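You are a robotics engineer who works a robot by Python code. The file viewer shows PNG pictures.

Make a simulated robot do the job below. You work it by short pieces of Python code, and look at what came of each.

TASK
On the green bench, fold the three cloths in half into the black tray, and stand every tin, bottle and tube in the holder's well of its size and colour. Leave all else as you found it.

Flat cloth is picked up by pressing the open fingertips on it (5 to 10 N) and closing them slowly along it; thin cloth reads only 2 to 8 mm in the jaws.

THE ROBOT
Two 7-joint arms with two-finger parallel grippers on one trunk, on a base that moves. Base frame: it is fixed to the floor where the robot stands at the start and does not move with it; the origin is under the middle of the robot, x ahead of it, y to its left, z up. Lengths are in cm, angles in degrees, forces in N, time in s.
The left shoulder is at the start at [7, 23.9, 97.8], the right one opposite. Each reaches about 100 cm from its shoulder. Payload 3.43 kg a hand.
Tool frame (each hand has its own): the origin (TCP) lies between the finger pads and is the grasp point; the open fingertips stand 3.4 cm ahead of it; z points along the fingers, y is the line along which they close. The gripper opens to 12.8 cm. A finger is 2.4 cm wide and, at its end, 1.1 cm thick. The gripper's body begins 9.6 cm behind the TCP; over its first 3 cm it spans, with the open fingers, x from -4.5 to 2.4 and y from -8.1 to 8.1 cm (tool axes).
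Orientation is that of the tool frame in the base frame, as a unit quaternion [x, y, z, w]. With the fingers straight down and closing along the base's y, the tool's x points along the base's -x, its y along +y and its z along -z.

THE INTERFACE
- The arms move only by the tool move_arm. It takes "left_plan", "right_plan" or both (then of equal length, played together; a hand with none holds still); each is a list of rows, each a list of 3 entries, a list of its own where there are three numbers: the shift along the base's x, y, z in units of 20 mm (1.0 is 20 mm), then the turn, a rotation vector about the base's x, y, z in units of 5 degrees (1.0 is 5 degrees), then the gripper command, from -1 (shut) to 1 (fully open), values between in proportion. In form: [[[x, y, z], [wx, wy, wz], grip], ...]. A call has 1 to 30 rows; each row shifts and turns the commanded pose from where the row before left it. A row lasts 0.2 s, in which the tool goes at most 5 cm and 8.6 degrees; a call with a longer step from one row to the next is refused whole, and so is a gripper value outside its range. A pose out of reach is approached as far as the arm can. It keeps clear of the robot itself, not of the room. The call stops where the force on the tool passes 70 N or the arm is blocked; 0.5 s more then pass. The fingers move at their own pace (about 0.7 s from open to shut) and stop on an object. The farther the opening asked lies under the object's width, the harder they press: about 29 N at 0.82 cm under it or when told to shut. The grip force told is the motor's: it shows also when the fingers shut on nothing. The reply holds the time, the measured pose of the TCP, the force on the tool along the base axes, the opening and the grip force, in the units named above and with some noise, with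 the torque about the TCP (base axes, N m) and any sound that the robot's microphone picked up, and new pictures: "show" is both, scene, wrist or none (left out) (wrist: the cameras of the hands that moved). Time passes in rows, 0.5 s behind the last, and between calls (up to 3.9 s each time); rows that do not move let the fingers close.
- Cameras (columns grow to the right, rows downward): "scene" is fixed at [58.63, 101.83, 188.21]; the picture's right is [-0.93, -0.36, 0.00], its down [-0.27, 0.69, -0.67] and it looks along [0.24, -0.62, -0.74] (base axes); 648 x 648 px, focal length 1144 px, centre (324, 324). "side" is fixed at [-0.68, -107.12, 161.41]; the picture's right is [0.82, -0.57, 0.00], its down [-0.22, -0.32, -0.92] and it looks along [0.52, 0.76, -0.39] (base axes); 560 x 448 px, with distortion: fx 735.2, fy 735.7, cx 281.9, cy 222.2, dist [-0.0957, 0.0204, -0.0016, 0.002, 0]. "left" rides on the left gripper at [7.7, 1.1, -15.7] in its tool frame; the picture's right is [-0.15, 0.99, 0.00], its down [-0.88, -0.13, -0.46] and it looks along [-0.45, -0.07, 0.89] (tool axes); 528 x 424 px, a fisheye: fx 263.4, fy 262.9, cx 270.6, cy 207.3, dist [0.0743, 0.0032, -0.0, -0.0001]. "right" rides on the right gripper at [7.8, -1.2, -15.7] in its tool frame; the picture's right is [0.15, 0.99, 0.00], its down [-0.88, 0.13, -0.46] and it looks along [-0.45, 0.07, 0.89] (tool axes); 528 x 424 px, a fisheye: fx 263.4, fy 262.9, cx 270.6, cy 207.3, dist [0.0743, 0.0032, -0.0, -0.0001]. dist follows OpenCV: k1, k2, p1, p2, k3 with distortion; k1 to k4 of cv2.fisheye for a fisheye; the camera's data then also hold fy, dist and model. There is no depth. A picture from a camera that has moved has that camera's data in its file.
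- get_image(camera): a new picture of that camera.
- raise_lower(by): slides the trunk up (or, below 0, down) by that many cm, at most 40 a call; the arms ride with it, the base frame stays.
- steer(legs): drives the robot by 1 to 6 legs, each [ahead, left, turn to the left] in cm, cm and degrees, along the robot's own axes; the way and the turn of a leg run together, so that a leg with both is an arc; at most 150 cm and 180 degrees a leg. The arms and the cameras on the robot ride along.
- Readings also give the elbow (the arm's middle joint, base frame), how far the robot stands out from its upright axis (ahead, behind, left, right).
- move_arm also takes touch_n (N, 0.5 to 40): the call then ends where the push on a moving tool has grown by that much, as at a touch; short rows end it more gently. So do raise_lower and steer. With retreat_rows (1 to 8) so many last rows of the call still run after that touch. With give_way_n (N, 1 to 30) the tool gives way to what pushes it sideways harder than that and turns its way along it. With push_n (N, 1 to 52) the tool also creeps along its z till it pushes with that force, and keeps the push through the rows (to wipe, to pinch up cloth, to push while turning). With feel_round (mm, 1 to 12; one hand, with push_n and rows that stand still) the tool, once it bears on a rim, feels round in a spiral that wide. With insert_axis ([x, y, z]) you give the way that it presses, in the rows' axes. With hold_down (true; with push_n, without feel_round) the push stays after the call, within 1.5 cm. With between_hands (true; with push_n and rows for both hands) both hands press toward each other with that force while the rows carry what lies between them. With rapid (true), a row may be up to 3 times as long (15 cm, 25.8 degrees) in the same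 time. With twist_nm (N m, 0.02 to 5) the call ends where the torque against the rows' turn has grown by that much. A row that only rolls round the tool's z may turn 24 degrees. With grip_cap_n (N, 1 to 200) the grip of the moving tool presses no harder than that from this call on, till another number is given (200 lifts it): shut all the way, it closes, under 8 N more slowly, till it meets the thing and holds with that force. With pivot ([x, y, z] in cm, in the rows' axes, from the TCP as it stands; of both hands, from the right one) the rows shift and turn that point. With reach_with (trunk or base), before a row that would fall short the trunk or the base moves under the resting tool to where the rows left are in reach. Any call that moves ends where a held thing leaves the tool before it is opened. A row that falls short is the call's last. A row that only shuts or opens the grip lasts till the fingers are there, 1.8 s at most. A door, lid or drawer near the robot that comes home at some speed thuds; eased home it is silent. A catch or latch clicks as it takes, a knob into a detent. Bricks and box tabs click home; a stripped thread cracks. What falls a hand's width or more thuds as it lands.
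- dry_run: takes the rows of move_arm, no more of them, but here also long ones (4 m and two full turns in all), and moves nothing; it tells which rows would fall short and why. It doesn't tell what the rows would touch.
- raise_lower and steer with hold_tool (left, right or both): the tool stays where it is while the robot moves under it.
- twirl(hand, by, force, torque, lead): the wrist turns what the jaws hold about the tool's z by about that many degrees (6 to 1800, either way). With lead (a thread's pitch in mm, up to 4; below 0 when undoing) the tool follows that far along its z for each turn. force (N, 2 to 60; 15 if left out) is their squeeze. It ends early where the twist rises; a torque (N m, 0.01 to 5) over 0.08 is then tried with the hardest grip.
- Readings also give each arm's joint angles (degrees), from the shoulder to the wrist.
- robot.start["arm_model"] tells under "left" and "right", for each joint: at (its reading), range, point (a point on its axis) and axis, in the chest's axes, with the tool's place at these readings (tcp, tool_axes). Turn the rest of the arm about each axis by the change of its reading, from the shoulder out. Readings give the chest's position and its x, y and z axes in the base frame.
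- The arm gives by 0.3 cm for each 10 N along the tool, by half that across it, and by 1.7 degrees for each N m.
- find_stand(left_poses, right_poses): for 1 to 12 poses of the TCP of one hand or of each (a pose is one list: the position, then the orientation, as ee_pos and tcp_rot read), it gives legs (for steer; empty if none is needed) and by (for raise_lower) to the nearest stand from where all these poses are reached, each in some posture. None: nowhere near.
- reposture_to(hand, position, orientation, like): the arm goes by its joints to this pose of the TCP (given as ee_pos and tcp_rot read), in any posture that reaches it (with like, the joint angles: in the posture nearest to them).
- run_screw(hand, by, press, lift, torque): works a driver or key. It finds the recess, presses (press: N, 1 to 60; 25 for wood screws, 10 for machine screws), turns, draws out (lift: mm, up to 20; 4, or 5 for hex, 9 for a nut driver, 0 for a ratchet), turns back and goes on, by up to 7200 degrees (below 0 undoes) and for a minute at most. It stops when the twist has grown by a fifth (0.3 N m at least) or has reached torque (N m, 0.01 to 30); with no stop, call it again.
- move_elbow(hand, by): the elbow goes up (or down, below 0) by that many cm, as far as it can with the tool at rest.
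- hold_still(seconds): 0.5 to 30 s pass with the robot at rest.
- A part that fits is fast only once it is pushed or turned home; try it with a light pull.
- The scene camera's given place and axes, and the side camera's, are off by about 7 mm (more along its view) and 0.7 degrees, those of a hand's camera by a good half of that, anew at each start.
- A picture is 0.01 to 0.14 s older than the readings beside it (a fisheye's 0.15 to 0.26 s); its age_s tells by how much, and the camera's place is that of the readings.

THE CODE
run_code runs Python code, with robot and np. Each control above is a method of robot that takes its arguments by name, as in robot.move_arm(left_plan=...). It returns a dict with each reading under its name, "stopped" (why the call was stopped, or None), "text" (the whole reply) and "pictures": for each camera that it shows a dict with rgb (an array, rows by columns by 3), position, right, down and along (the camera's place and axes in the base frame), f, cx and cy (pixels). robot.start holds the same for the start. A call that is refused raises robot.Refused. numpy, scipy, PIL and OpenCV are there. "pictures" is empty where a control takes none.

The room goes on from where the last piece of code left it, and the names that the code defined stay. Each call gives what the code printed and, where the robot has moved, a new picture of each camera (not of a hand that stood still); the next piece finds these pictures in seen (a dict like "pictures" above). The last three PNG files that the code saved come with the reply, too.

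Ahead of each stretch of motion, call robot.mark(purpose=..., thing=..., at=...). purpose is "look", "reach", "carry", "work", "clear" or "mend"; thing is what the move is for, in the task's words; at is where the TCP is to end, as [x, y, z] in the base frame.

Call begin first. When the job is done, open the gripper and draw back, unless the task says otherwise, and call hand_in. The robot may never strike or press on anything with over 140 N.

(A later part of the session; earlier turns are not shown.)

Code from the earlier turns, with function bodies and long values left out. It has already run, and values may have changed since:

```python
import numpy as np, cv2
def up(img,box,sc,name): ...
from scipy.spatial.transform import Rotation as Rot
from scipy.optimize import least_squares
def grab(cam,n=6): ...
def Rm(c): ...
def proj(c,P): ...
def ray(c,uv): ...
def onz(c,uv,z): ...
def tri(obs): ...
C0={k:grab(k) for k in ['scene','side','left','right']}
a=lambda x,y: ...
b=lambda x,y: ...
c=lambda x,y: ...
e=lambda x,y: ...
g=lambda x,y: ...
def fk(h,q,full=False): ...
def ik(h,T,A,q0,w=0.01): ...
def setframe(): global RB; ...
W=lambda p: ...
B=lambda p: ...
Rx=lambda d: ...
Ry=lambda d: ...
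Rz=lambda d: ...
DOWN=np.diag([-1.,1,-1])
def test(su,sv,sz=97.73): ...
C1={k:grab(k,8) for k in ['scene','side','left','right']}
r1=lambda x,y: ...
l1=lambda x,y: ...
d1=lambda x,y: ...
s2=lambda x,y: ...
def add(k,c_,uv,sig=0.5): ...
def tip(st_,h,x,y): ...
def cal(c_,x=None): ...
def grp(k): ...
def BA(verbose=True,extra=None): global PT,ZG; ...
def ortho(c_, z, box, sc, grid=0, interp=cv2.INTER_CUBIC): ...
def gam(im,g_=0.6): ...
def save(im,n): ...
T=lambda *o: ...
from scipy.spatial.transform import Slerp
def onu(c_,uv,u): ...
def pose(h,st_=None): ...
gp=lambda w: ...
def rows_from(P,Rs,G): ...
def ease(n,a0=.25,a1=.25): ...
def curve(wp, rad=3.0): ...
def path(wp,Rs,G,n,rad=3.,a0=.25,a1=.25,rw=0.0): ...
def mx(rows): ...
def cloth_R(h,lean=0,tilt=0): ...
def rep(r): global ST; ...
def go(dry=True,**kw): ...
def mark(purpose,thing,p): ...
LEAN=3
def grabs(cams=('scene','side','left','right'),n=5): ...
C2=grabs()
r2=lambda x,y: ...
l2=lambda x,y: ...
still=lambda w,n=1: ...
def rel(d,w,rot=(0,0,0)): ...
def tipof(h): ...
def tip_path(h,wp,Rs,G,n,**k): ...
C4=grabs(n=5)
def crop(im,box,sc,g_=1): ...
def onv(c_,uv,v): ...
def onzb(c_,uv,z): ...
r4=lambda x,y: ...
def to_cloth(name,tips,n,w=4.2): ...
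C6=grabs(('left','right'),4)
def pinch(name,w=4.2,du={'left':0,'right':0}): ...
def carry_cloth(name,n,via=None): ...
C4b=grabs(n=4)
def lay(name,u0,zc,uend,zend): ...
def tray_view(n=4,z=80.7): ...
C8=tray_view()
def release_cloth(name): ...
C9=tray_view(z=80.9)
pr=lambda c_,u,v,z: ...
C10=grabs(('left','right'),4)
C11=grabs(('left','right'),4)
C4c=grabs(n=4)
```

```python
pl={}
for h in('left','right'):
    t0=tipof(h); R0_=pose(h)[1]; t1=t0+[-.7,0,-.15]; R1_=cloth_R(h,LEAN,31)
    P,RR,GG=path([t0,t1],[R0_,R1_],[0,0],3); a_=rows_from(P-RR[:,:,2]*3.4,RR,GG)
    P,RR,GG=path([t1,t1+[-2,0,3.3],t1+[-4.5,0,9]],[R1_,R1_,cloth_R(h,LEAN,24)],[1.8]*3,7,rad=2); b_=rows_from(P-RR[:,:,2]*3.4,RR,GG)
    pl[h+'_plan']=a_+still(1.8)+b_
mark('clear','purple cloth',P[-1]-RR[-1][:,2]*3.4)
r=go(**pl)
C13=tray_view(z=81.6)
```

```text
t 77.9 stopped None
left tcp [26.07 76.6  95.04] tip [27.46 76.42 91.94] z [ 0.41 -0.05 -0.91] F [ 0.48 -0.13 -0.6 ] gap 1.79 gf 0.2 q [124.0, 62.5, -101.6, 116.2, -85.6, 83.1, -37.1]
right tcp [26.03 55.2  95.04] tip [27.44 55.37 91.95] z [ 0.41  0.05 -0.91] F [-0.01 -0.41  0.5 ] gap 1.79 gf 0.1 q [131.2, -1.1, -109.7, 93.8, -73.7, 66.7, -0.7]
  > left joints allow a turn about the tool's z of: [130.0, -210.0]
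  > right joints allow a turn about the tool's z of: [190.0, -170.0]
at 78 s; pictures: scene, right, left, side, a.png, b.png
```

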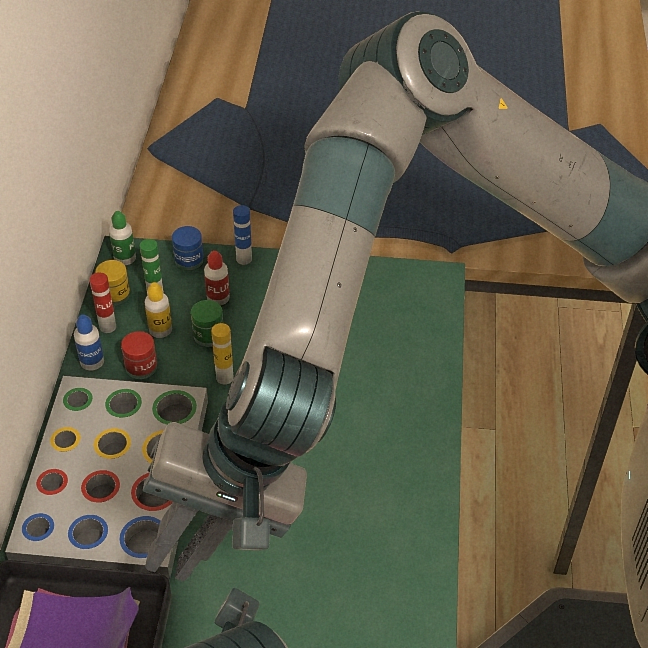

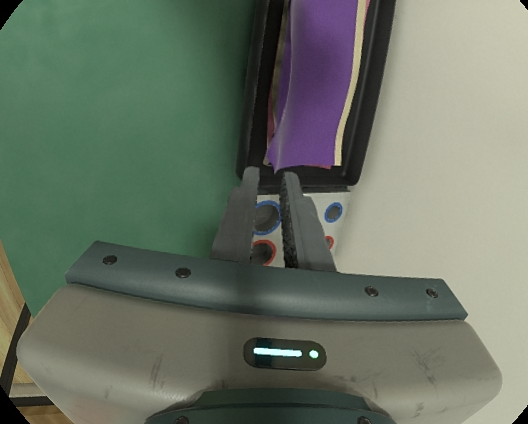

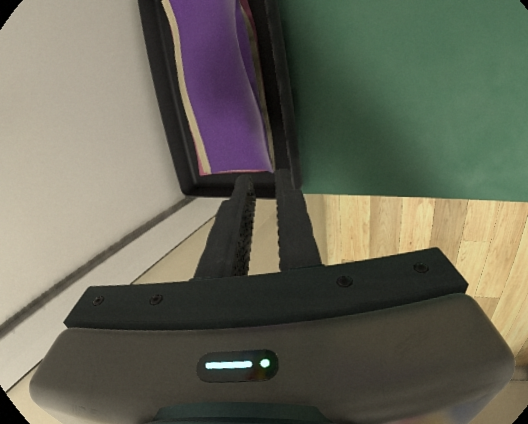

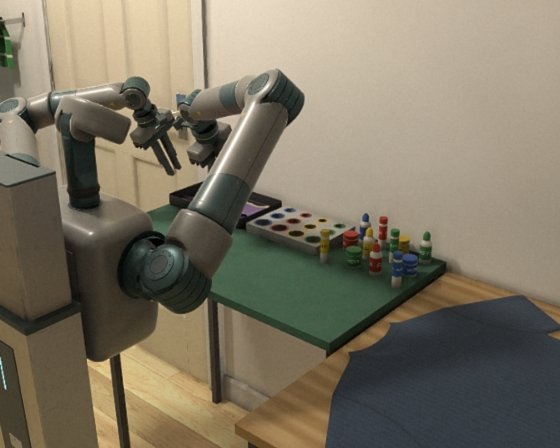

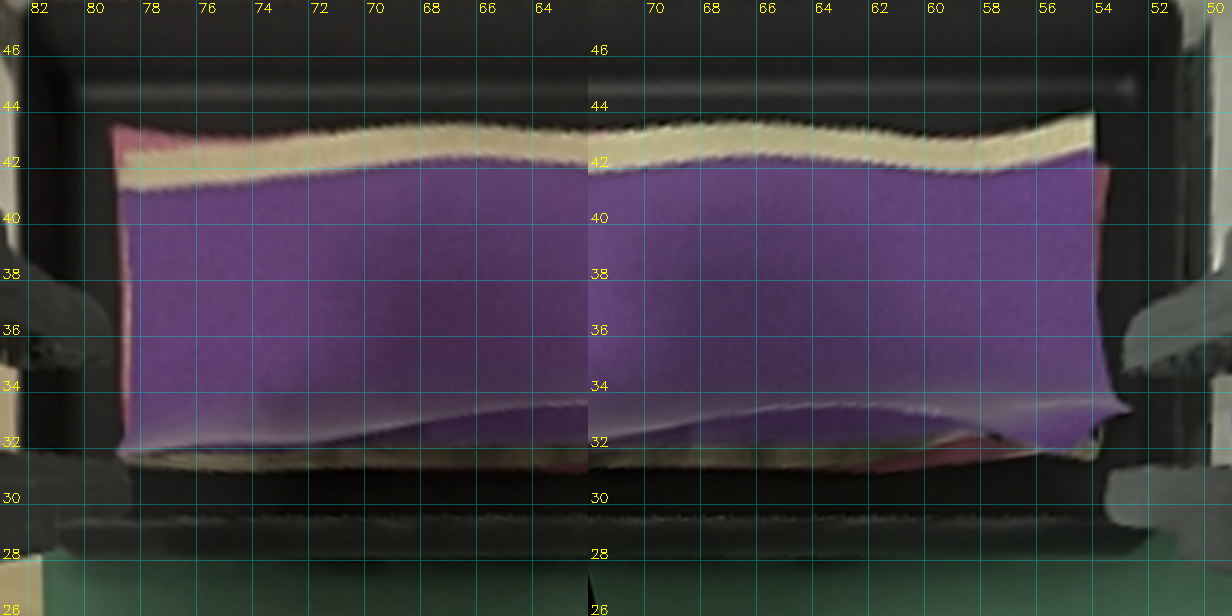

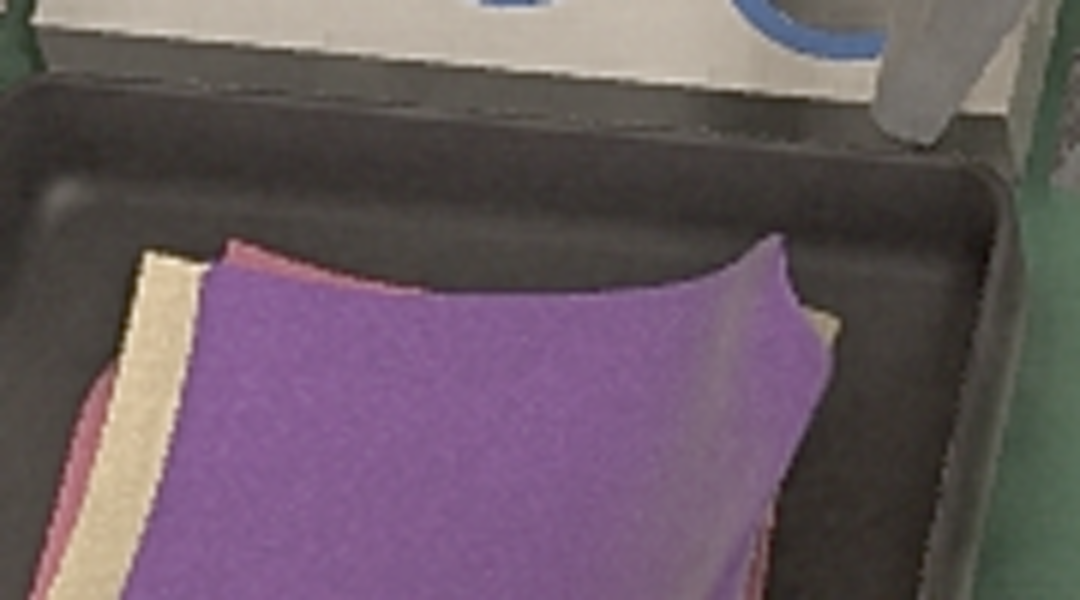

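```python
print('pur tip',T((C13['right'],pr(C13['right'],33.35,52.6,81.6)),(C13['scene'],[778/6,548+234/6])))
print('pur far right',T((C13['right'],pr(C13['right'],42.6,53.95,81.6)),(C13['scene'],[210/6,548+264/6])))
print('tan far right',T((C13['right'],pr(C13['right'],43.95,53.95,81.6)),(C13['scene'],[144/6,548+251/6])))
print('pink far right',T((C13['right'],pr(C13['right'],42.1,53.35,81.6)),(C13['scene'],[230/6,548+240/6])))
print('tan near right',T((C13['right'],pr(C13['right'],31.6,53.8,81.6)),(C13['scene'],[840/6,548+320/6])))
save(np.hstack([crop(C13['right']['rgb'],(230,0,400,200),4,.6),crop(C13['left']['rgb'],(140,0,310,200),4,.6)]),'a.png')
```

```text
pur tip (array([32.48, 53.15, 83.2 ]), [array([-0. , -0.1]), array([-0. , -0.1])])
pur far right (array([42.28, 54.06, 81.97]), [array([-0., -0.]), array([-0., -0.])])
tan far right (array([43.35, 54.13, 82.28]), [array([0.1, 0.1]), array([0. , 0.2])])
pink far right (array([42.23, 53.3 , 81.44]), [array([-0., -0.]), array([-0., -0.])])
tan near right (array([31.42, 53.93, 81.92]), [array([-0.2, -0.3]), array([-0.2, -0.3])])
at 78 s; pictures: a.png
```

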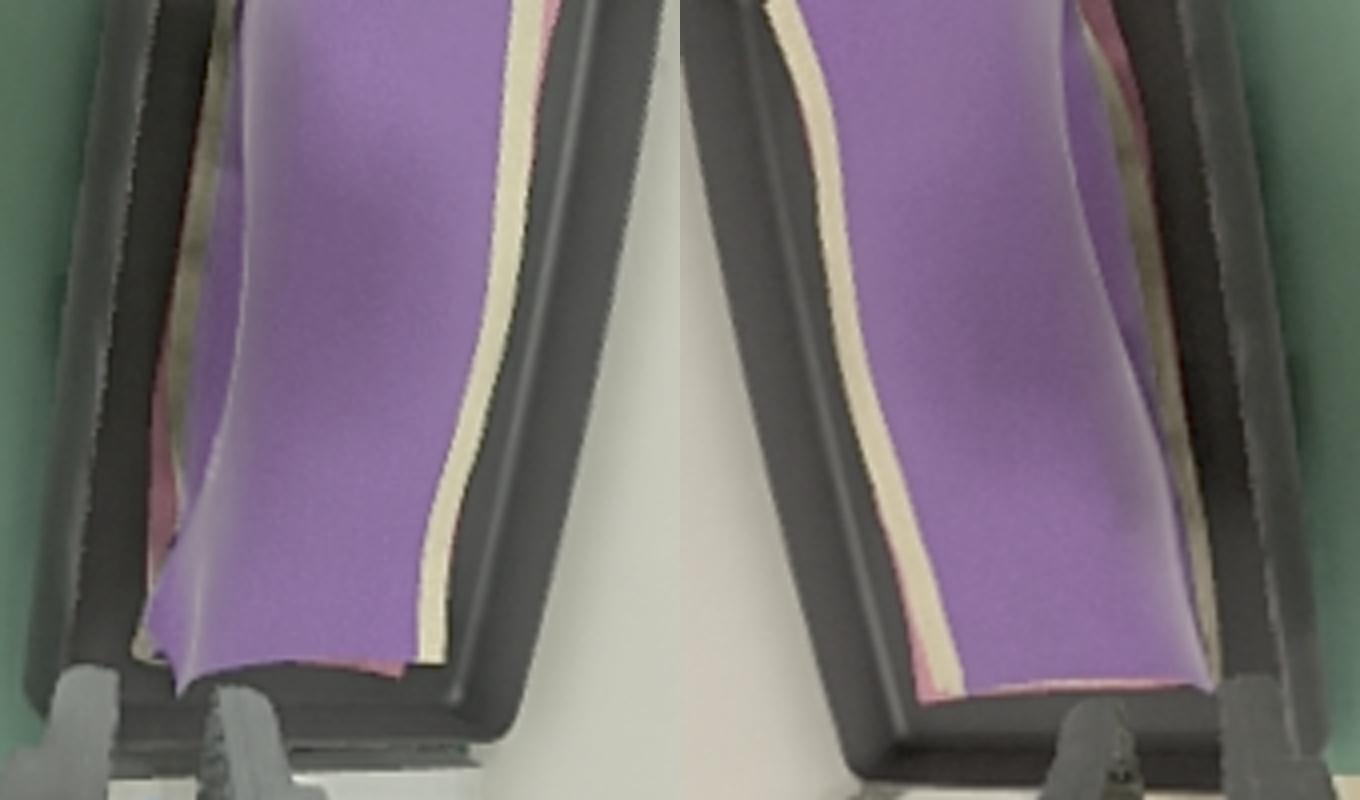

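```python
from scipy.spatial import cKDTree
def boxpts(x,y,z,st=.5):
    g_=[np.linspace(a_,b_,max(2,int(np.ceil((b_-a_)/st))+1)) for a_,b_ in(x,y,z)]
    P=np.stack(np.meshgrid(*g_,indexing='ij'),-1); m=np.zeros(P.shape[:3],bool); m[[0,-1]]=1; m[:,[0,-1]]=1; m[:,:,[0,-1]]=1
    return P[m]
def cylpts(r_,z0,z1,st=1.):
    a_=np.linspace(0,2*np.pi,int(2*np.pi*r_/st)+4,endpoint=False); return np.array([[r_*np.cos(t),r_*np.sin(t),z] for t in a_ for z in np.linspace(z0,z1,int((z1-z0)/st)+2)])
_fa=np.vstack([boxpts((-1.2,1.2),(0,1.1),(.6,3.4),.3),boxpts((-1.3,1.3),(0,1.8),(-4,.6),.4),boxpts((-1.4,1.4),(0,2.2),(-9.6,-4),.7)])
def _body(h):
    cy=1.1 if h=='left' else -1.2
    return np.vstack([boxpts((-4.5,2.4),(-8.1,8.1),(-15.5,-9.6),1),cylpts(4.8,-20,-15),cylpts(6,-30,-19),boxpts((6,10.3),(cy-2,cy+2),(-20.5,-14),1)])
_bd={h:_body(h) for h in('left','right')}
def handpts(h,p,R_,w,part='all'):
    f1=_fa+[0,w/2,0]; F=np.vstack([f1,f1*[1,-1,1]])
    P={'all':np.vstack([F,_bd[h]]),'fingers':F,'body':_bd[h]}[part]
    return P@R_.T+p
def play(h,rows,start=None):
    p,R_=start or pose(h); out=[]
    for d,w,g_ in rows:
        p=p+np.array(d)*2@RB; R_=Rot.from_rotvec(np.radians(np.array(w)*5@RB)).as_matrix()@R_; out.append((p,R_,(g_+1)*6.4))
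    return out
CR=lambda tilt,yaw=0:Rz(yaw)@Ry(-tilt)@DOWN
Rp=CR(12)
rr=tip_path('right',[[35.5,61.5,89],[35.6,62,83.6],[32.0,62,83.1]],[Slerp([0,1],Rot.from_matrix([pose('right')[1],Rp]))(.88).as_matrix(),Rp,Rp],[1.8,6,6,6],22,rad=[4,1.2],rw=.3)
ll=tip_path('left',[[10,81,98]],[cloth_R('left',0,0)],[1.8,1.8],12); ll+=still(1.8,len(rr)-len(ll))
print(mx(rr),mx(ll))
for a_,b_ in zip(play('left',ll),play('right',rr)):
    A_=handpts('left',*a_); B_=handpts('right',*b_)
    print(round(cKDTree(A_).query(B_)[0].min(),1),round(B_[:,0].max(),1),(b_[0]+b_[1][:,2]*3.4).round(1),end=' | ')
print(robot.dry_run(left_plan=ll,right_plan=rr)['text'])
```

```text
(np.float64(1.63), np.float64(7.07)) (np.float64(1.77), np.float64(2.41))
2.4 29.9 [27.6 55.5 91.9] | 2.5 30.4 [27.9 55.7 91.8] | 2.8 31.2 [28.3 56.  91.6] | 3.2 32.2 [28.8 56.4 91.4] | 3.6 33.1 [29.4 56.9 91.2] | 4.2 34.1 [30.  57.3 91. ] | 5.1 34.9 [30.6 57.8 90.8] | 6.3 35.6 [31.2 58.2 90.6] | 7.7 36.3 [31.8 58.7 90.4] | 9.1 36.8 [32.3 59.1 90.2] | 10.3 37.3 [32.9 59.5 89.9] | 11.1 37.6 [33.4 59.9 89.7] | 11.6 37.7 [33.9 60.3 89.4] | 12.1 37.7 [34.3 60.6 89.1] | 12.8 37.5 [34.6 60.9 88.7] | 13.6 37.9 [35.3 61.5 87.6] | 13.9 37.8 [35.6 61.8 86. ] | 13.9 37.4 [35.6 61.9 84.5] | 13.0 36.3 [34.6 62.  83.5] | 11.9 35.0 [33.3 62.  83.3] | 11.1 34.1 [32.4 62.  83.2] | 10.7 33.7 [32.  62.  83.1] | every row is in reach
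at 78 s; pictures: scene, side
```

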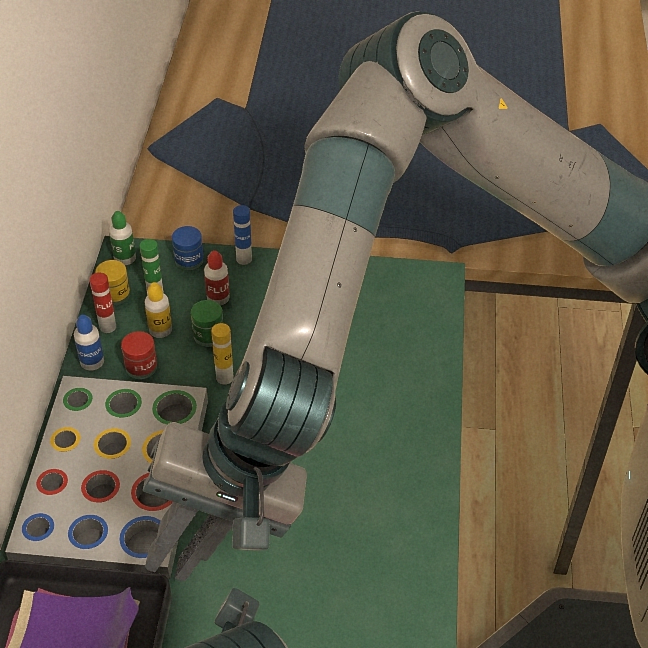

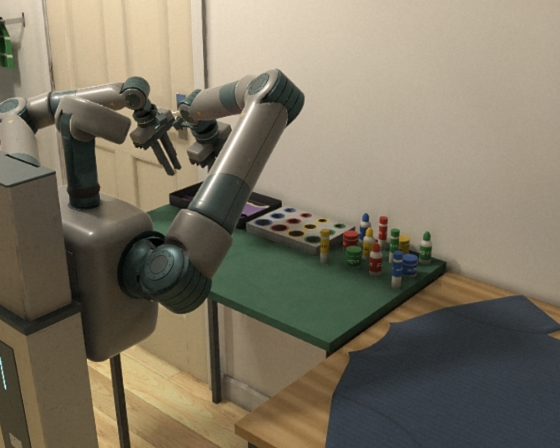

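```python
mark('work','purple cloth',np.array([32,62,83.1])-Rp[:,2]*3.4)
r=go(left_plan=ll,right_plan=rr)
C14=grabs(('right','scene'),4)
save(crop(C14['right']['rgb'],(100,100,460,290),3.5,.6),'a.png'); save(crop(C14['scene']['rgb'],(0,548,180,648),6,.7),'b.png')
```

```text
t 82.7 stopped None
left tcp [ 10.06  81.03 101.41] tip [10.06 81.05 98.01] z [ 0.    0.01 -1.  ] F [ 0.56  0.16 -0.2 ] gap 1.79 gf 0.0 q [136.9, 66.7, -100.6, 116.6, -58.5, 110.6, -35.8]
right tcp [31.39 61.94 86.41] tip [32.11 61.93 83.09] z [ 0.21 -0.   -0.98] F [ 0.17 -0.15  0.8 ] gap 6.02 gf 0.1 q [111.8, -12.4, -104.0, 65.3, -74.6, 79.6, -104.9]
  > left joints allow a turn about the tool's z of: [130.0, -220.0]
  > right joints allow a turn about the tool's z of: [230.0, -60.0]
at 83 s; pictures: scene, right, left, side, a.png, b.png
```

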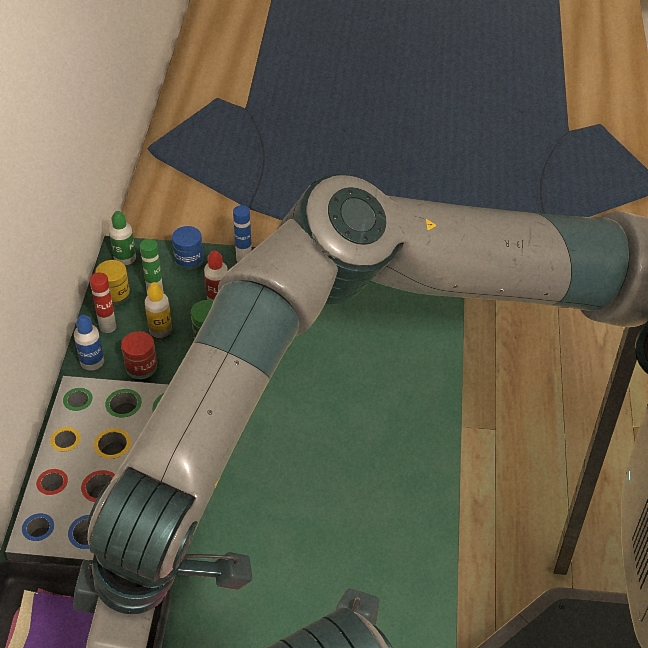

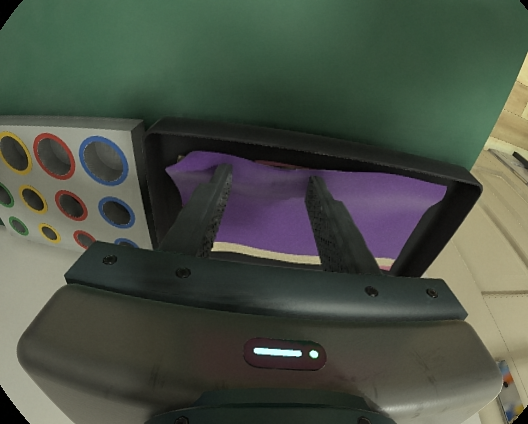

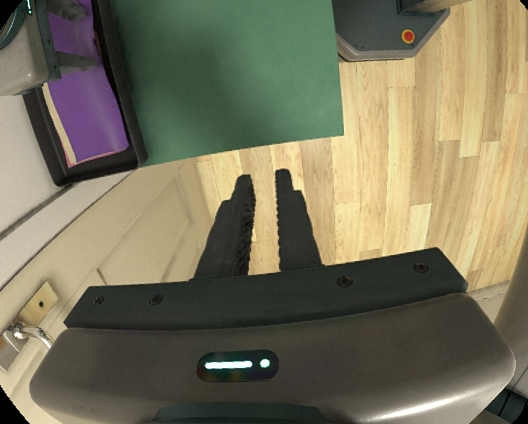

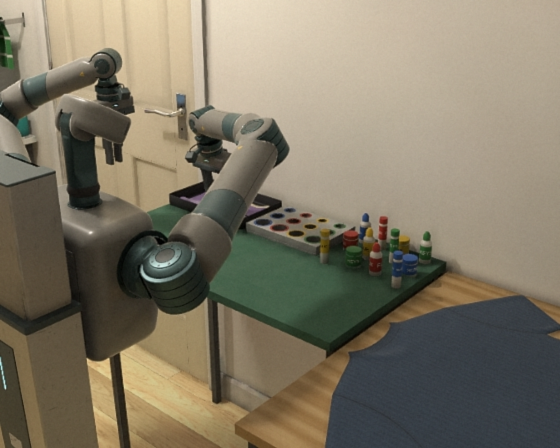

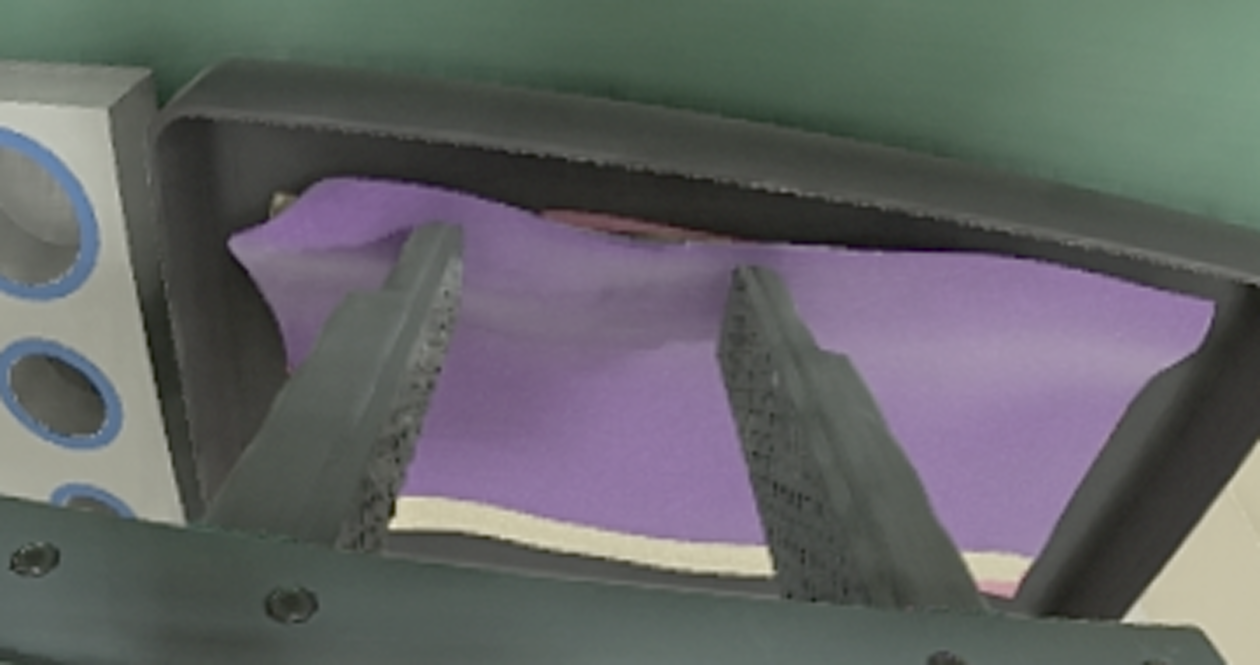

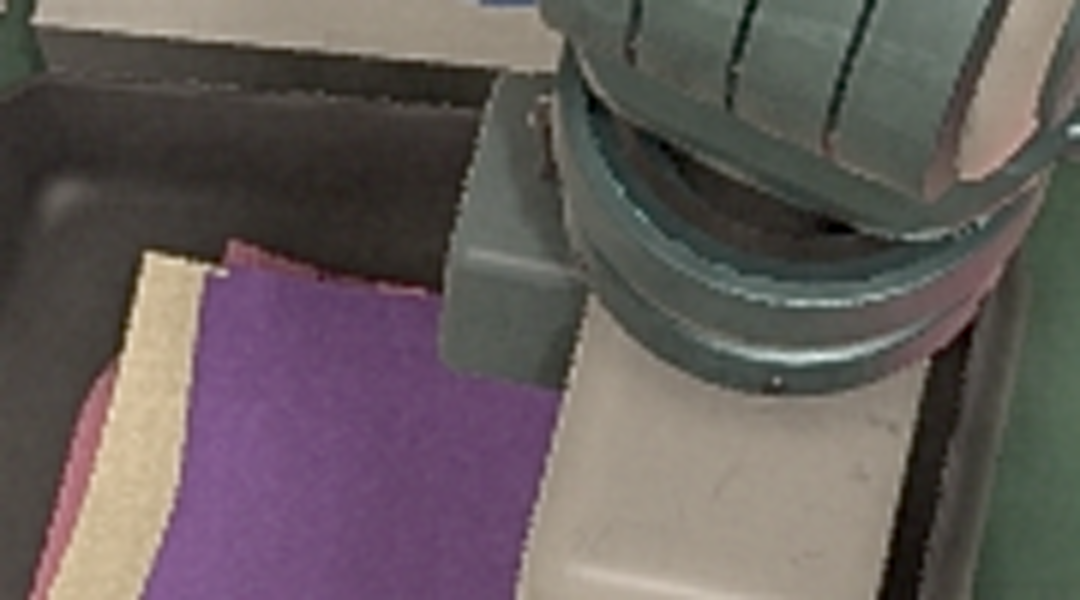

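```python
mark('work','purple cloth',np.array([31.8,62,81.6])-Rp[:,2]*3.4)
r=go(dry=False,right_plan=[rel([-.1,0,-.5],6)]*3,touch_n=4,show='none')
t0=tipof('right')
mark('clear','purple cloth',np.array([31,60,90])-Rp[:,2]*3.4)
r=go(right_plan=tip_path('right',[t0+[0,0,5],[31,60,90]],[Rp,Rp],[6,6,6],6,rad=3))
C15=grabs(('right','scene','left'),4)
save(crop(C15['right']['rgb'],(100,60,460,290),3.5,.6),'a.png'); save(crop(C15['left']['rgb'],(0,0,180,200),5,.7),'b.png')
save(gam(ortho(C15['right'],81.6,(26,48,49,83),34,2),.7),'c.png')
```

```text
t 83.7 stopped None
left tcp [ 10.06  81.03 101.42] tip [10.06 81.05 98.02] z [ 0.    0.01 -1.  ] F [ 0.58 -0.16  0.2 ] gap 1.79 gf 0.1 q [136.9, 66.7, -100.5, 116.6, -58.5, 110.6, -35.8]
right tcp [31.   61.9  84.95] tip [31.72 61.89 81.63] z [ 0.21 -0.   -0.98] F [0.22 0.04 0.9 ] gap 6.02 gf 0.0 q [111.0, -12.2, -104.5, 67.0, -75.5, 78.5, -103.5]
  > right joints allow a turn about the tool's z of: [230.0, -60.0]
t 85.6 stopped None
left tcp [ 10.06  81.04 101.41] tip [10.06 81.06 98.01] z [ 0.    0.01 -1.  ] F [ 0.46 -0.23  0.2 ] gap 1.79 gf 0.0 q [136.9, 66.7, -100.6, 116.5, -58.5, 110.6, -35.8]
right tcp [30.33 60.06 93.32] tip [31.   60.05 89.99] z [ 0.2  -0.   -0.98] F [0.06 0.61 0.  ] gap 6.02 gf 0.0 q [116.7, -9.7, -99.8, 66.0, -71.5, 85.0, -106.4]
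  > right joints allow a turn about the tool's z of: [220.0, -60.0]
at 86 s; pictures: scene, right, side, a.png, b.png, c.png
```

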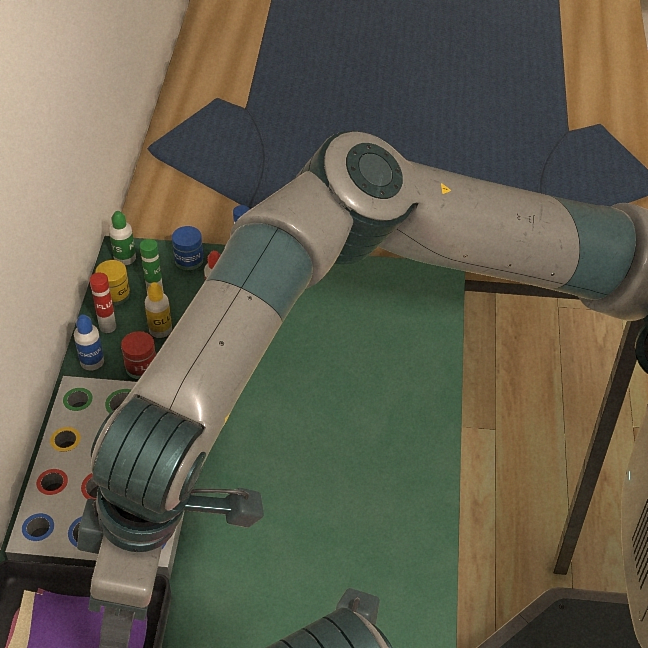

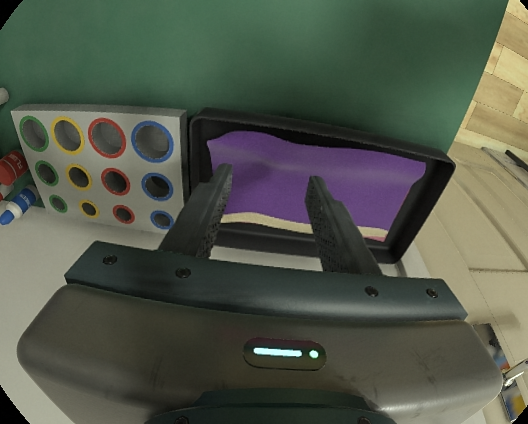

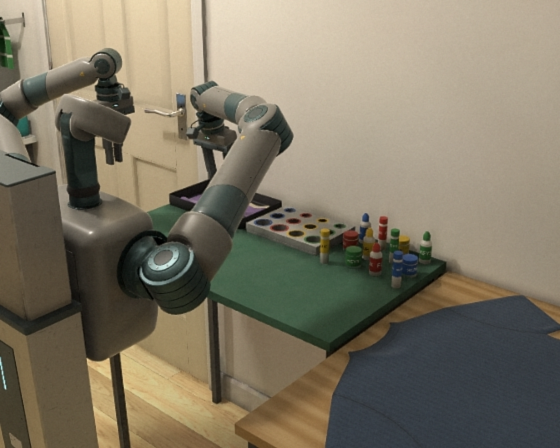

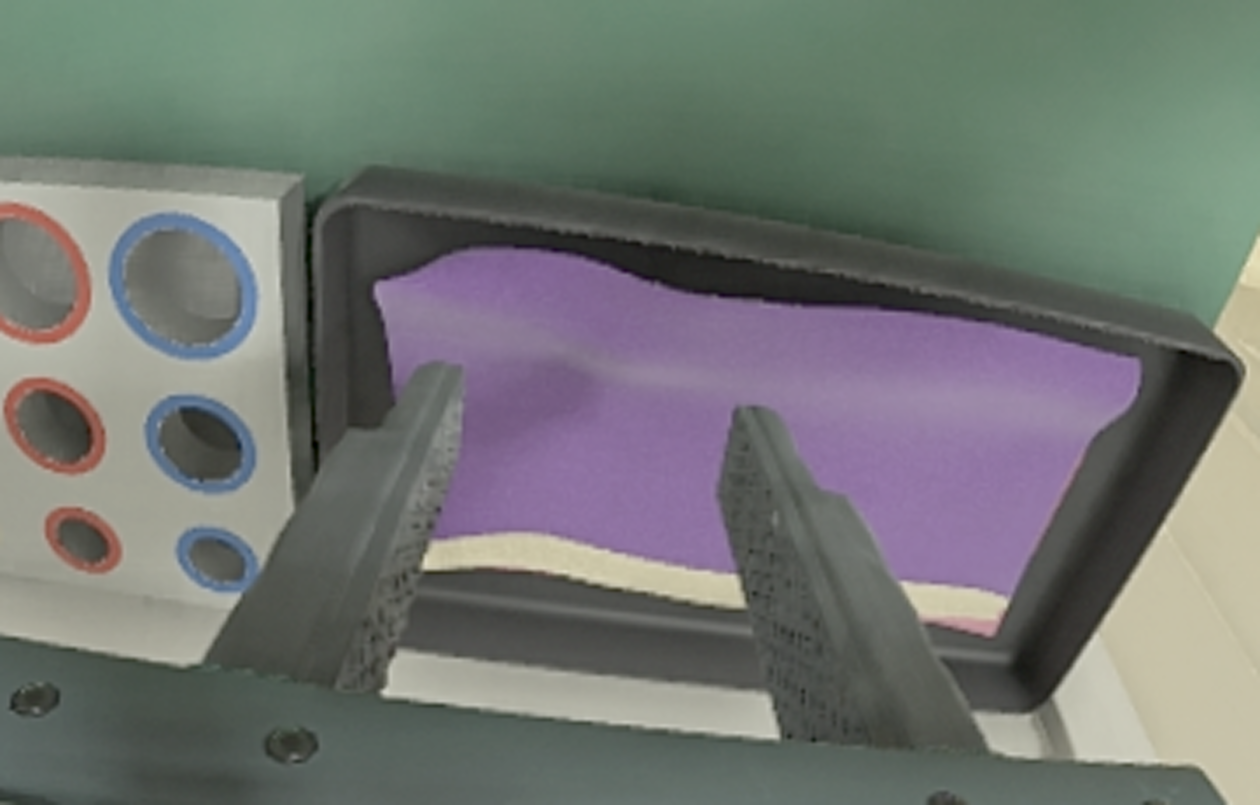

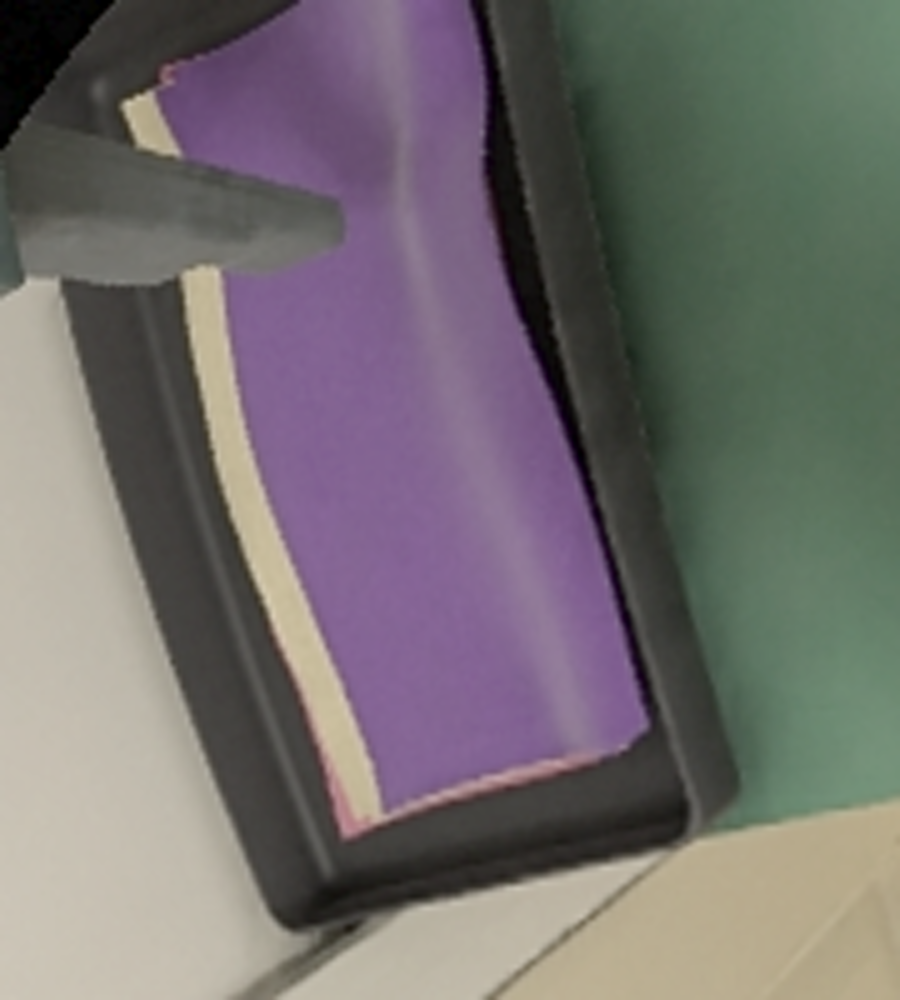

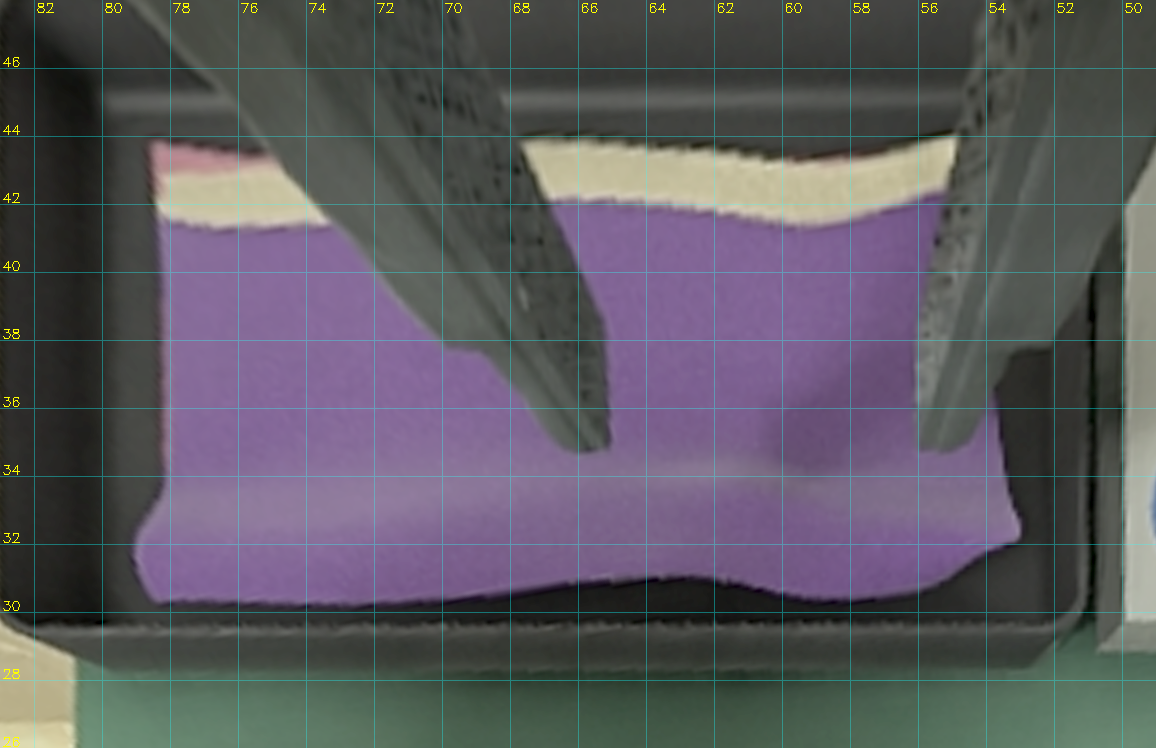

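```python
from scipy.ndimage import map_coordinates
def sample(c_,Pb,cc=None):
    px=proj(cc or cal(c_),W(Pb.reshape(-1,3)))-.5
    im=c_['rgb'].astype(np.float32)
    o=np.stack([map_coordinates(im[:,:,k],[px[:,1],px[:,0]],order=1,mode='constant',cval=np.nan) for k in range(3)],-1)
    return o.reshape(Pb.shape[:-1]+(3,))
COLS='gyrb'
WELL={c_+str(j):np.array([[43.7,38.3,32.3][j],29.45+5.8*i]) for i,c_ in enumerate(COLS) for j in range(3)}
for k in WELL:
    if 'w'+k in PT: WELL[k]=B(PT['w'+k])[:2]
ZH=82.6
im=[]
for c_ in [C0['scene'],C15['right'],C1['right']]:
    im.append(ortho(c_,ZH,(28,47,25,51),24,0))
save(np.vstack([np.hstack(im[:2]),np.hstack([im[2],ortho(C4b['right'],ZH,(28,47,25,51),24,0)])]),'a.png')
ang=np.linspace(0,2*np.pi,48,endpoint=False); rr_=np.arange(.7,2.8,.05)
for k in['b0','b1','b2']:
    P=np.stack([WELL[k][0]+np.outer(np.cos(ang),rr_),WELL[k][1]+np.outer(np.sin(ang),rr_),np.full((48,len(rr_)),ZH)],-1)
    v=sample(C4b['right'],P); print(k,dict(zip(rr_.round(2).tolist(),np.nanmean(v[...,2]-v[...,0],0).round().tolist())))
```

```text
b0 {0.7: -4.0, 0.75: -3.0, 0.8: -3.0, 0.85: -1.0, 0.9: 1.0, 0.95: 4.0, 1.0: 8.0, 1.05: 13.0, 1.1: 20.0, 1.15: 26.0, 1.2: 34.0, 1.25: 41.0, 1.3: 47.0, 1.35: 51.0, 1.4: 54.0, 1.45: 54.0, 1.5: 53.0, 1.55: 49.0, 1.6: 43.0, 1.65: 35.0, 1.7: 27.0, 1.75: 19.0, 1.8: 11.0, 1.85: 5.0, 1.9: -1.0, 1.95: -5.0, 2.0: -8.0, 2.05: -10.0, 2.1: -11.0, 2.15: -12.0, 2.2: -12.0, 2.25: -12.0, 2.3: -12.0, 2.35: -12.0, 2.4: -12.0, 2.45: -12.0, 2.5: -12.0, 2.55: -12.0, 2.6: -12.0, 2.65: -12.0, 2.7: -12.0, 2.75: -12.0}
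b1 {0.7: -4.0, 0.75: -4.0, 0.8: -4.0, 0.85: -4.0, 0.9: -4.0, 0.95: -4.0, 1.0: -4.0, 1.05: -4.0, 1.1: -4.0, 1.15: -4.0, 1.2: -3.0, 1.25: -2.0, 1.3: -1.0, 1.35: 2.0, 1.4: 6.0, 1.45: 11.0, 1.5: 18.0, 1.55: 26.0, 1.6: 35.0, 1.65: 43.0, 1.7: 51.0, 1.75: 57.0, 1.8: 61.0, 1.85: 63.0, 1.9: 61.0, 1.95: 57.0, 2.0: 50.0, 2.05: 42.0, 2.1: 33.0, 2.15: 23.0, 2.2: 15.0, 2.25: 7.0, 2.3: 1.0, 2.35: -3.0, 2.4: -6.0, 2.45: -9.0, 2.5: -10.0, 2.55: -11.0, 2.6: -11.0, 2.65: -11.0, 2.7: -11.0, 2.75: -11.0}
b2 {0.7: -5.0, 0.75: -5.0, 0.8: -5.0, 0.85: -5.0, 0.9: -5.0, 0.95: -5.0, 1.0: -4.0, 1.05: -4.0, 1.1: -4.0, 1.15: -4.0, 1.2: -4.0, 1.25: -4.0, 1.3: -4.0, 1.35: -4.0, 1.4: -4.0, 1.45: -4.0, 1.5: -4.0, 1.55: -4.0, 1.6: -4.0, 1.65: -4.0, 1.7: -3.0, 1.75: -2.0, 1.8: 0.0, 1.85: 4.0, 1.9: 9.0, 1.95: 16.0, 2.0: 24.0, 2.05: 34.0, 2.1: 43.0, 2.15: 52.0, 2.2: 59.0, 2.25: 64.0, 2.3: 66.0, 2.35: 66.0, 2.4: 61.0, 2.45: 55.0, 2.5: 45.0, 2.55: 35.0, 2.6: 25.0, 2.65: 15.0, 2.7: 7.0, 2.75: 1.0}
at 86 s; pictures: a.png
```

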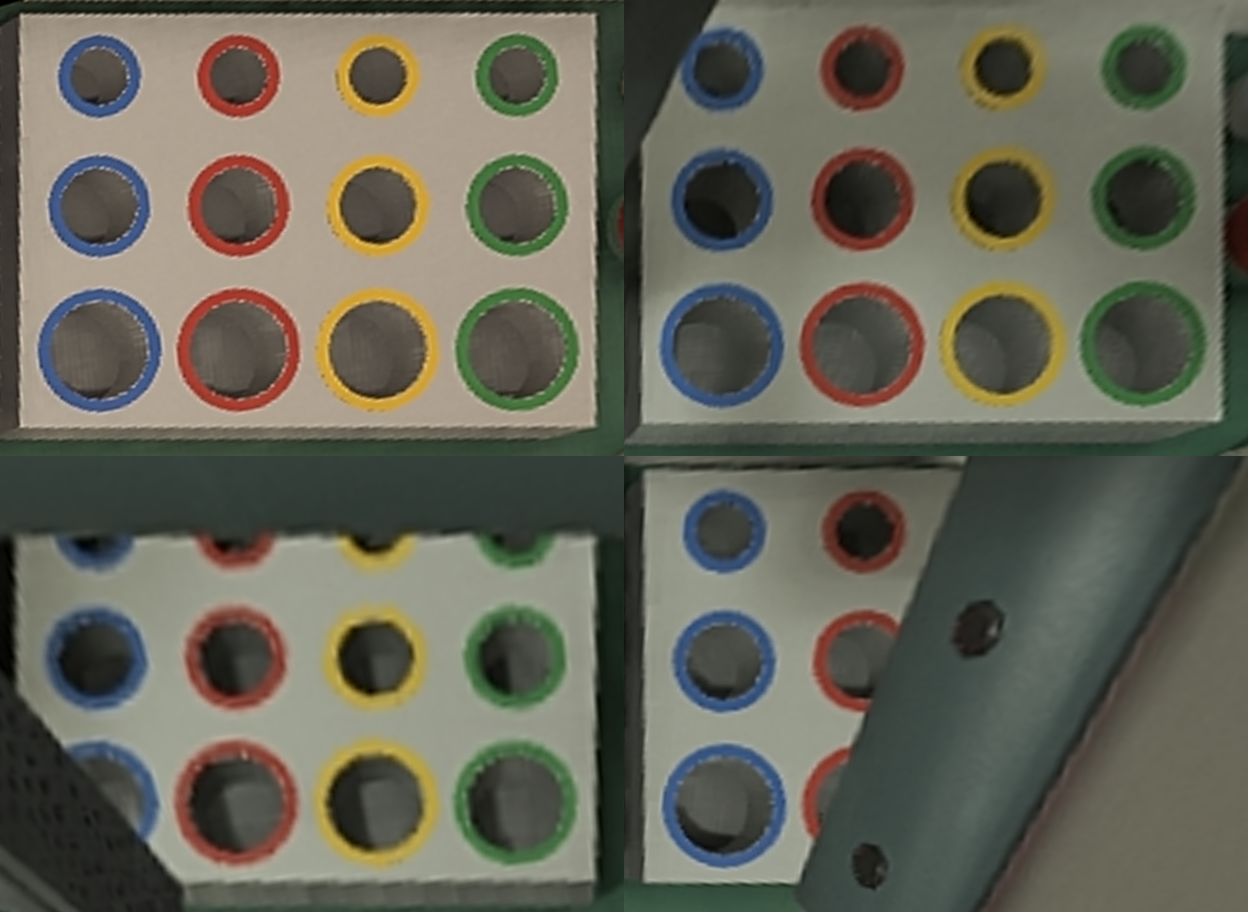

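```python
from scipy.ndimage import gaussian_filter1d
RIN=[1.2,1.62,2.07]; ROUT=[1.67,2.08,2.53]
def chroma(v,col):
    R_,G_,B_=v[...,0],v[...,1],v[...,2]; s_=R_+G_+B_+30
    return {'b':(B_-R_)/s_,'r':(R_-G_)/s_,'g':(G_-R_)/s_,'y':((R_+G_)/2-B_)/s_-.06}[col]
def ringfit(c_,k,ctr=None,z=None,minfrac=.55,cc=None):
    z=ZH if z is None else z
    col,j=k[0],int(k[1]); ctr=np.array(WELL[k] if ctr is None else ctr,float); N=72; ang=np.linspace(0,2*np.pi,N,endpoint=False); cs=np.stack([np.cos(ang),np.sin(ang)],1)
    rm=(RIN[j]+ROUT[j])/2; cc=cc or cal(c_)
    def circ(ct,rs): return np.concatenate([ct+cs[:,None,:]*np.atleast_1d(rs)[None,:,None],np.full((N,len(np.atleast_1d(rs)),1),z)],-1)
    best=(-9,ctr)
    for du in np.arange(-.5,.51,.125):
        for dv in np.arange(-.5,.51,.125):
            sc=np.nansum(np.clip(chroma(sample(c_,circ(ctr+[du,dv],rm),cc),col),0,1))
            if sc>best[0]: best=(sc,ctr+[du,dv])
    ctr=best[1]
    for it in range(3):
        ch=chroma(sample(c_,circ(ctr,rm),cc),col)[:,0]; vis=np.nan_to_num(ch)>max(.055,.5*np.nanpercentile(ch,80)) if np.isfinite(ch).sum()>20 else np.zeros(N,bool)
        vis=vis&np.roll(vis,1)&np.roll(vis,-1)
        if vis.mean()<minfrac: return None
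        r0=RIN[j] if col=='y' else ROUT[j]; rs=r0+np.arange(-.3,.301,.02)
        Y=np.nan_to_num(sample(c_,circ(ctr,rs),cc))@[.299,.587,.114]
        dY=gaussian_filter1d(Y,2,axis=1,order=1,mode='nearest'); i=np.clip(dY.argmax(1),1,len(rs)-2); n_=np.arange(N)
        a_,b_,c2=dY[n_,i-1],dY[n_,i],dY[n_,i+1]; re=rs[i]+.02*np.clip(.5*(a_-c2)/np.minimum(a_-2*b_+c2,-1e-6),-1,1)
        ok=vis&(b_>.3*np.median(b_[vis])); E=ctr+cs[ok]*re[ok,None]
        if ok.sum()<10: return None
        r=least_squares(lambda x:np.r_[np.linalg.norm(E-x[:2],axis=1)-x[2],(x[2]-r0)*.5],np.r_[ctr,r0],loss='cauchy',f_scale=.03); ctr=r.x[:2]
    return ctr,r.x[2],ok.mean(),np.median(abs(r.fun))
PICS={'S0':C0['scene'],'D0':C0['side'],'R1':C1['right'],'L1':C1['left'],'R2':C2['right'],'R4':C4['right'],'R4b':C4b['right'],'R4c':C4c['right'],'R6':C6['right'],'L6':C6['left'],'R8':C8['right'],'R9':C9['right'],'R13':C13['right'],'R14':C14['right'],'R15':C15['right'],'L10':C10['left']}
RF={}
for n,c_ in PICS.items():
    for k in WELL:
        o=ringfit(c_,k,minfrac=.7)
        if o: RF[n,k]=o
    print(n,' '.join(f'{k}:{(o[0]-WELL[k]).round(2)} r{o[1]:.2f} e{o[3]:.3f}' for (m,k),o in RF.items() if m==n))
```

```text
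S0 g0:[ 0.02 -0.04] r1.71 e0.013 g1:[ 0.02 -0.05] r2.11 e0.013 g2:[ 0.02 -0.03] r2.56 e0.015 y0:[ 0.   -0.04] r1.19 e0.012 y1:[ 0.04 -0.06] r1.60 e0.016 y2:[ 0.03 -0.01] r2.03 e0.013 r0:[ 0.01 -0.03] r1.71 e0.014 r1:[-0.01 -0.03] r2.10 e0.012 r2:[-0.01  0.  ] r2.55 e0.012 b0:[ 0.01 -0.04] r1.70 e0.015 b1:[-0.   -0.06] r2.11 e0.012 b2:[-0.01 -0.06] r2.56 e0.012
D0 r0:[ 0.06 -0.02] r1.56 e0.058 r1:[-0.05  0.05] r2.05 e0.057 r2:[ 0.19 -0.06] r2.35 e0.025
R1 g1:[0.17 0.03] r2.13 e0.022 g2:[0.13 0.02] r2.55 e0.026 y1:[0.21 0.04] r1.60 e0.024 y2:[0.13 0.07] r2.03 e0.034 r1:[0.15 0.08] r2.10 e0.030 r2:[0.12 0.12] r2.55 e0.024 b1:[0.13 0.05] r2.09 e0.030
L1 g1:[ 0.15 -0.21] r2.11 e0.036 g2:[ 0.11 -0.16] r2.55 e0.045 y2:[ 0.11 -0.16] r2.00 e0.032 r2:[ 0.04 -0.11] r2.54 e0.022
R2 b0:[ 0.3  -0.14] r1.74 e0.035 b1:[ 0.23 -0.19] r2.15 e0.026
R4 r0:[ 0.04 -0.08] r1.71 e0.022 b0:[ 0.05 -0.08] r1.71 e0.014 b1:[ 0.04 -0.1 ] r2.11 e0.017 b2:[ 0.03 -0.11] r2.57 e0.016
R4b r0:[ 0.02 -0.07] r1.72 e0.031 b0:[ 0.03 -0.09] r1.71 e0.020 b1:[ 0.02 -0.11] r2.11 e0.017 b2:[ 0.03 -0.1 ] r2.57 e0.018
R4c r0:[ 0.03 -0.11] r1.71 e0.024 b0:[ 0.04 -0.08] r1.71 e0.021 b1:[ 0.03 -0.13] r2.11 e0.016 b2:[ 0.03 -0.11] r2.57 e0.012
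R6 g1:[0.01 0.06] r2.15 e0.019 g2:[-0.01  0.06] r2.58 e0.021 y2:[-0.02  0.05] r2.05 e0.017
L6 r2:[-0.27  0.42] r2.52 e0.010 b1:[-0.4   0.31] r2.09 e0.017 b2:[-0.29  0.28] r2.53 e0.013
R8 b0:[ 0.1  -0.05] r1.73 e0.027
R9 b0:[ 0.21 -0.13] r1.71 e0.024
R13 b0:[ 0.06 -0.09] r1.70 e0.037
R14 g0:[ 0.24 -0.08] r1.74 e0.037 y0:[ 0.27 -0.07] r1.20 e0.023 y1:[ 0.25 -0.06] r1.61 e0.029 y2:[ 0.18 -0.05] r2.08 e0.015 r1:[0.16 0.05] r2.15 e0.024 r2:[0.12 0.09] r2.59 e0.020 b1:[0.13 0.06] r2.14 e0.022 b2:[0.1  0.08] r2.58 e0.015
R15 g0:[ 0.36 -0.18] r1.73 e0.043 g1:[ 0.31 -0.16] r2.14 e0.034 g2:[ 0.26 -0.11] r2.60 e0.023 y0:[ 0.36 -0.12] r1.21 e0.028 y1:[ 0.31 -0.11] r1.60 e0.026 y2:[ 0.26 -0.06] r2.07 e0.021 r0:[0.33 0.  ] r1.74 e0.031 r1:[ 0.25 -0.03] r2.12 e0.024 r2:[0.21 0.03] r2.58 e0.019 b0:[0.3  0.02] r1.73 e0.035 b1:[ 0.24 -0.01] r2.11 e0.022 b2:[0.2  0.01] r2.57 e0.016
L10 g0:[-0.36  0.33] r1.72 e0.027 g1:[-0.27  0.3 ] r2.10 e0.027 g2:[-0.2  0.3] r2.55 e0.015 y0:[-0.35  0.3 ] r1.17 e0.031
at 86 s; pictures: none, as the robot has not moved
```

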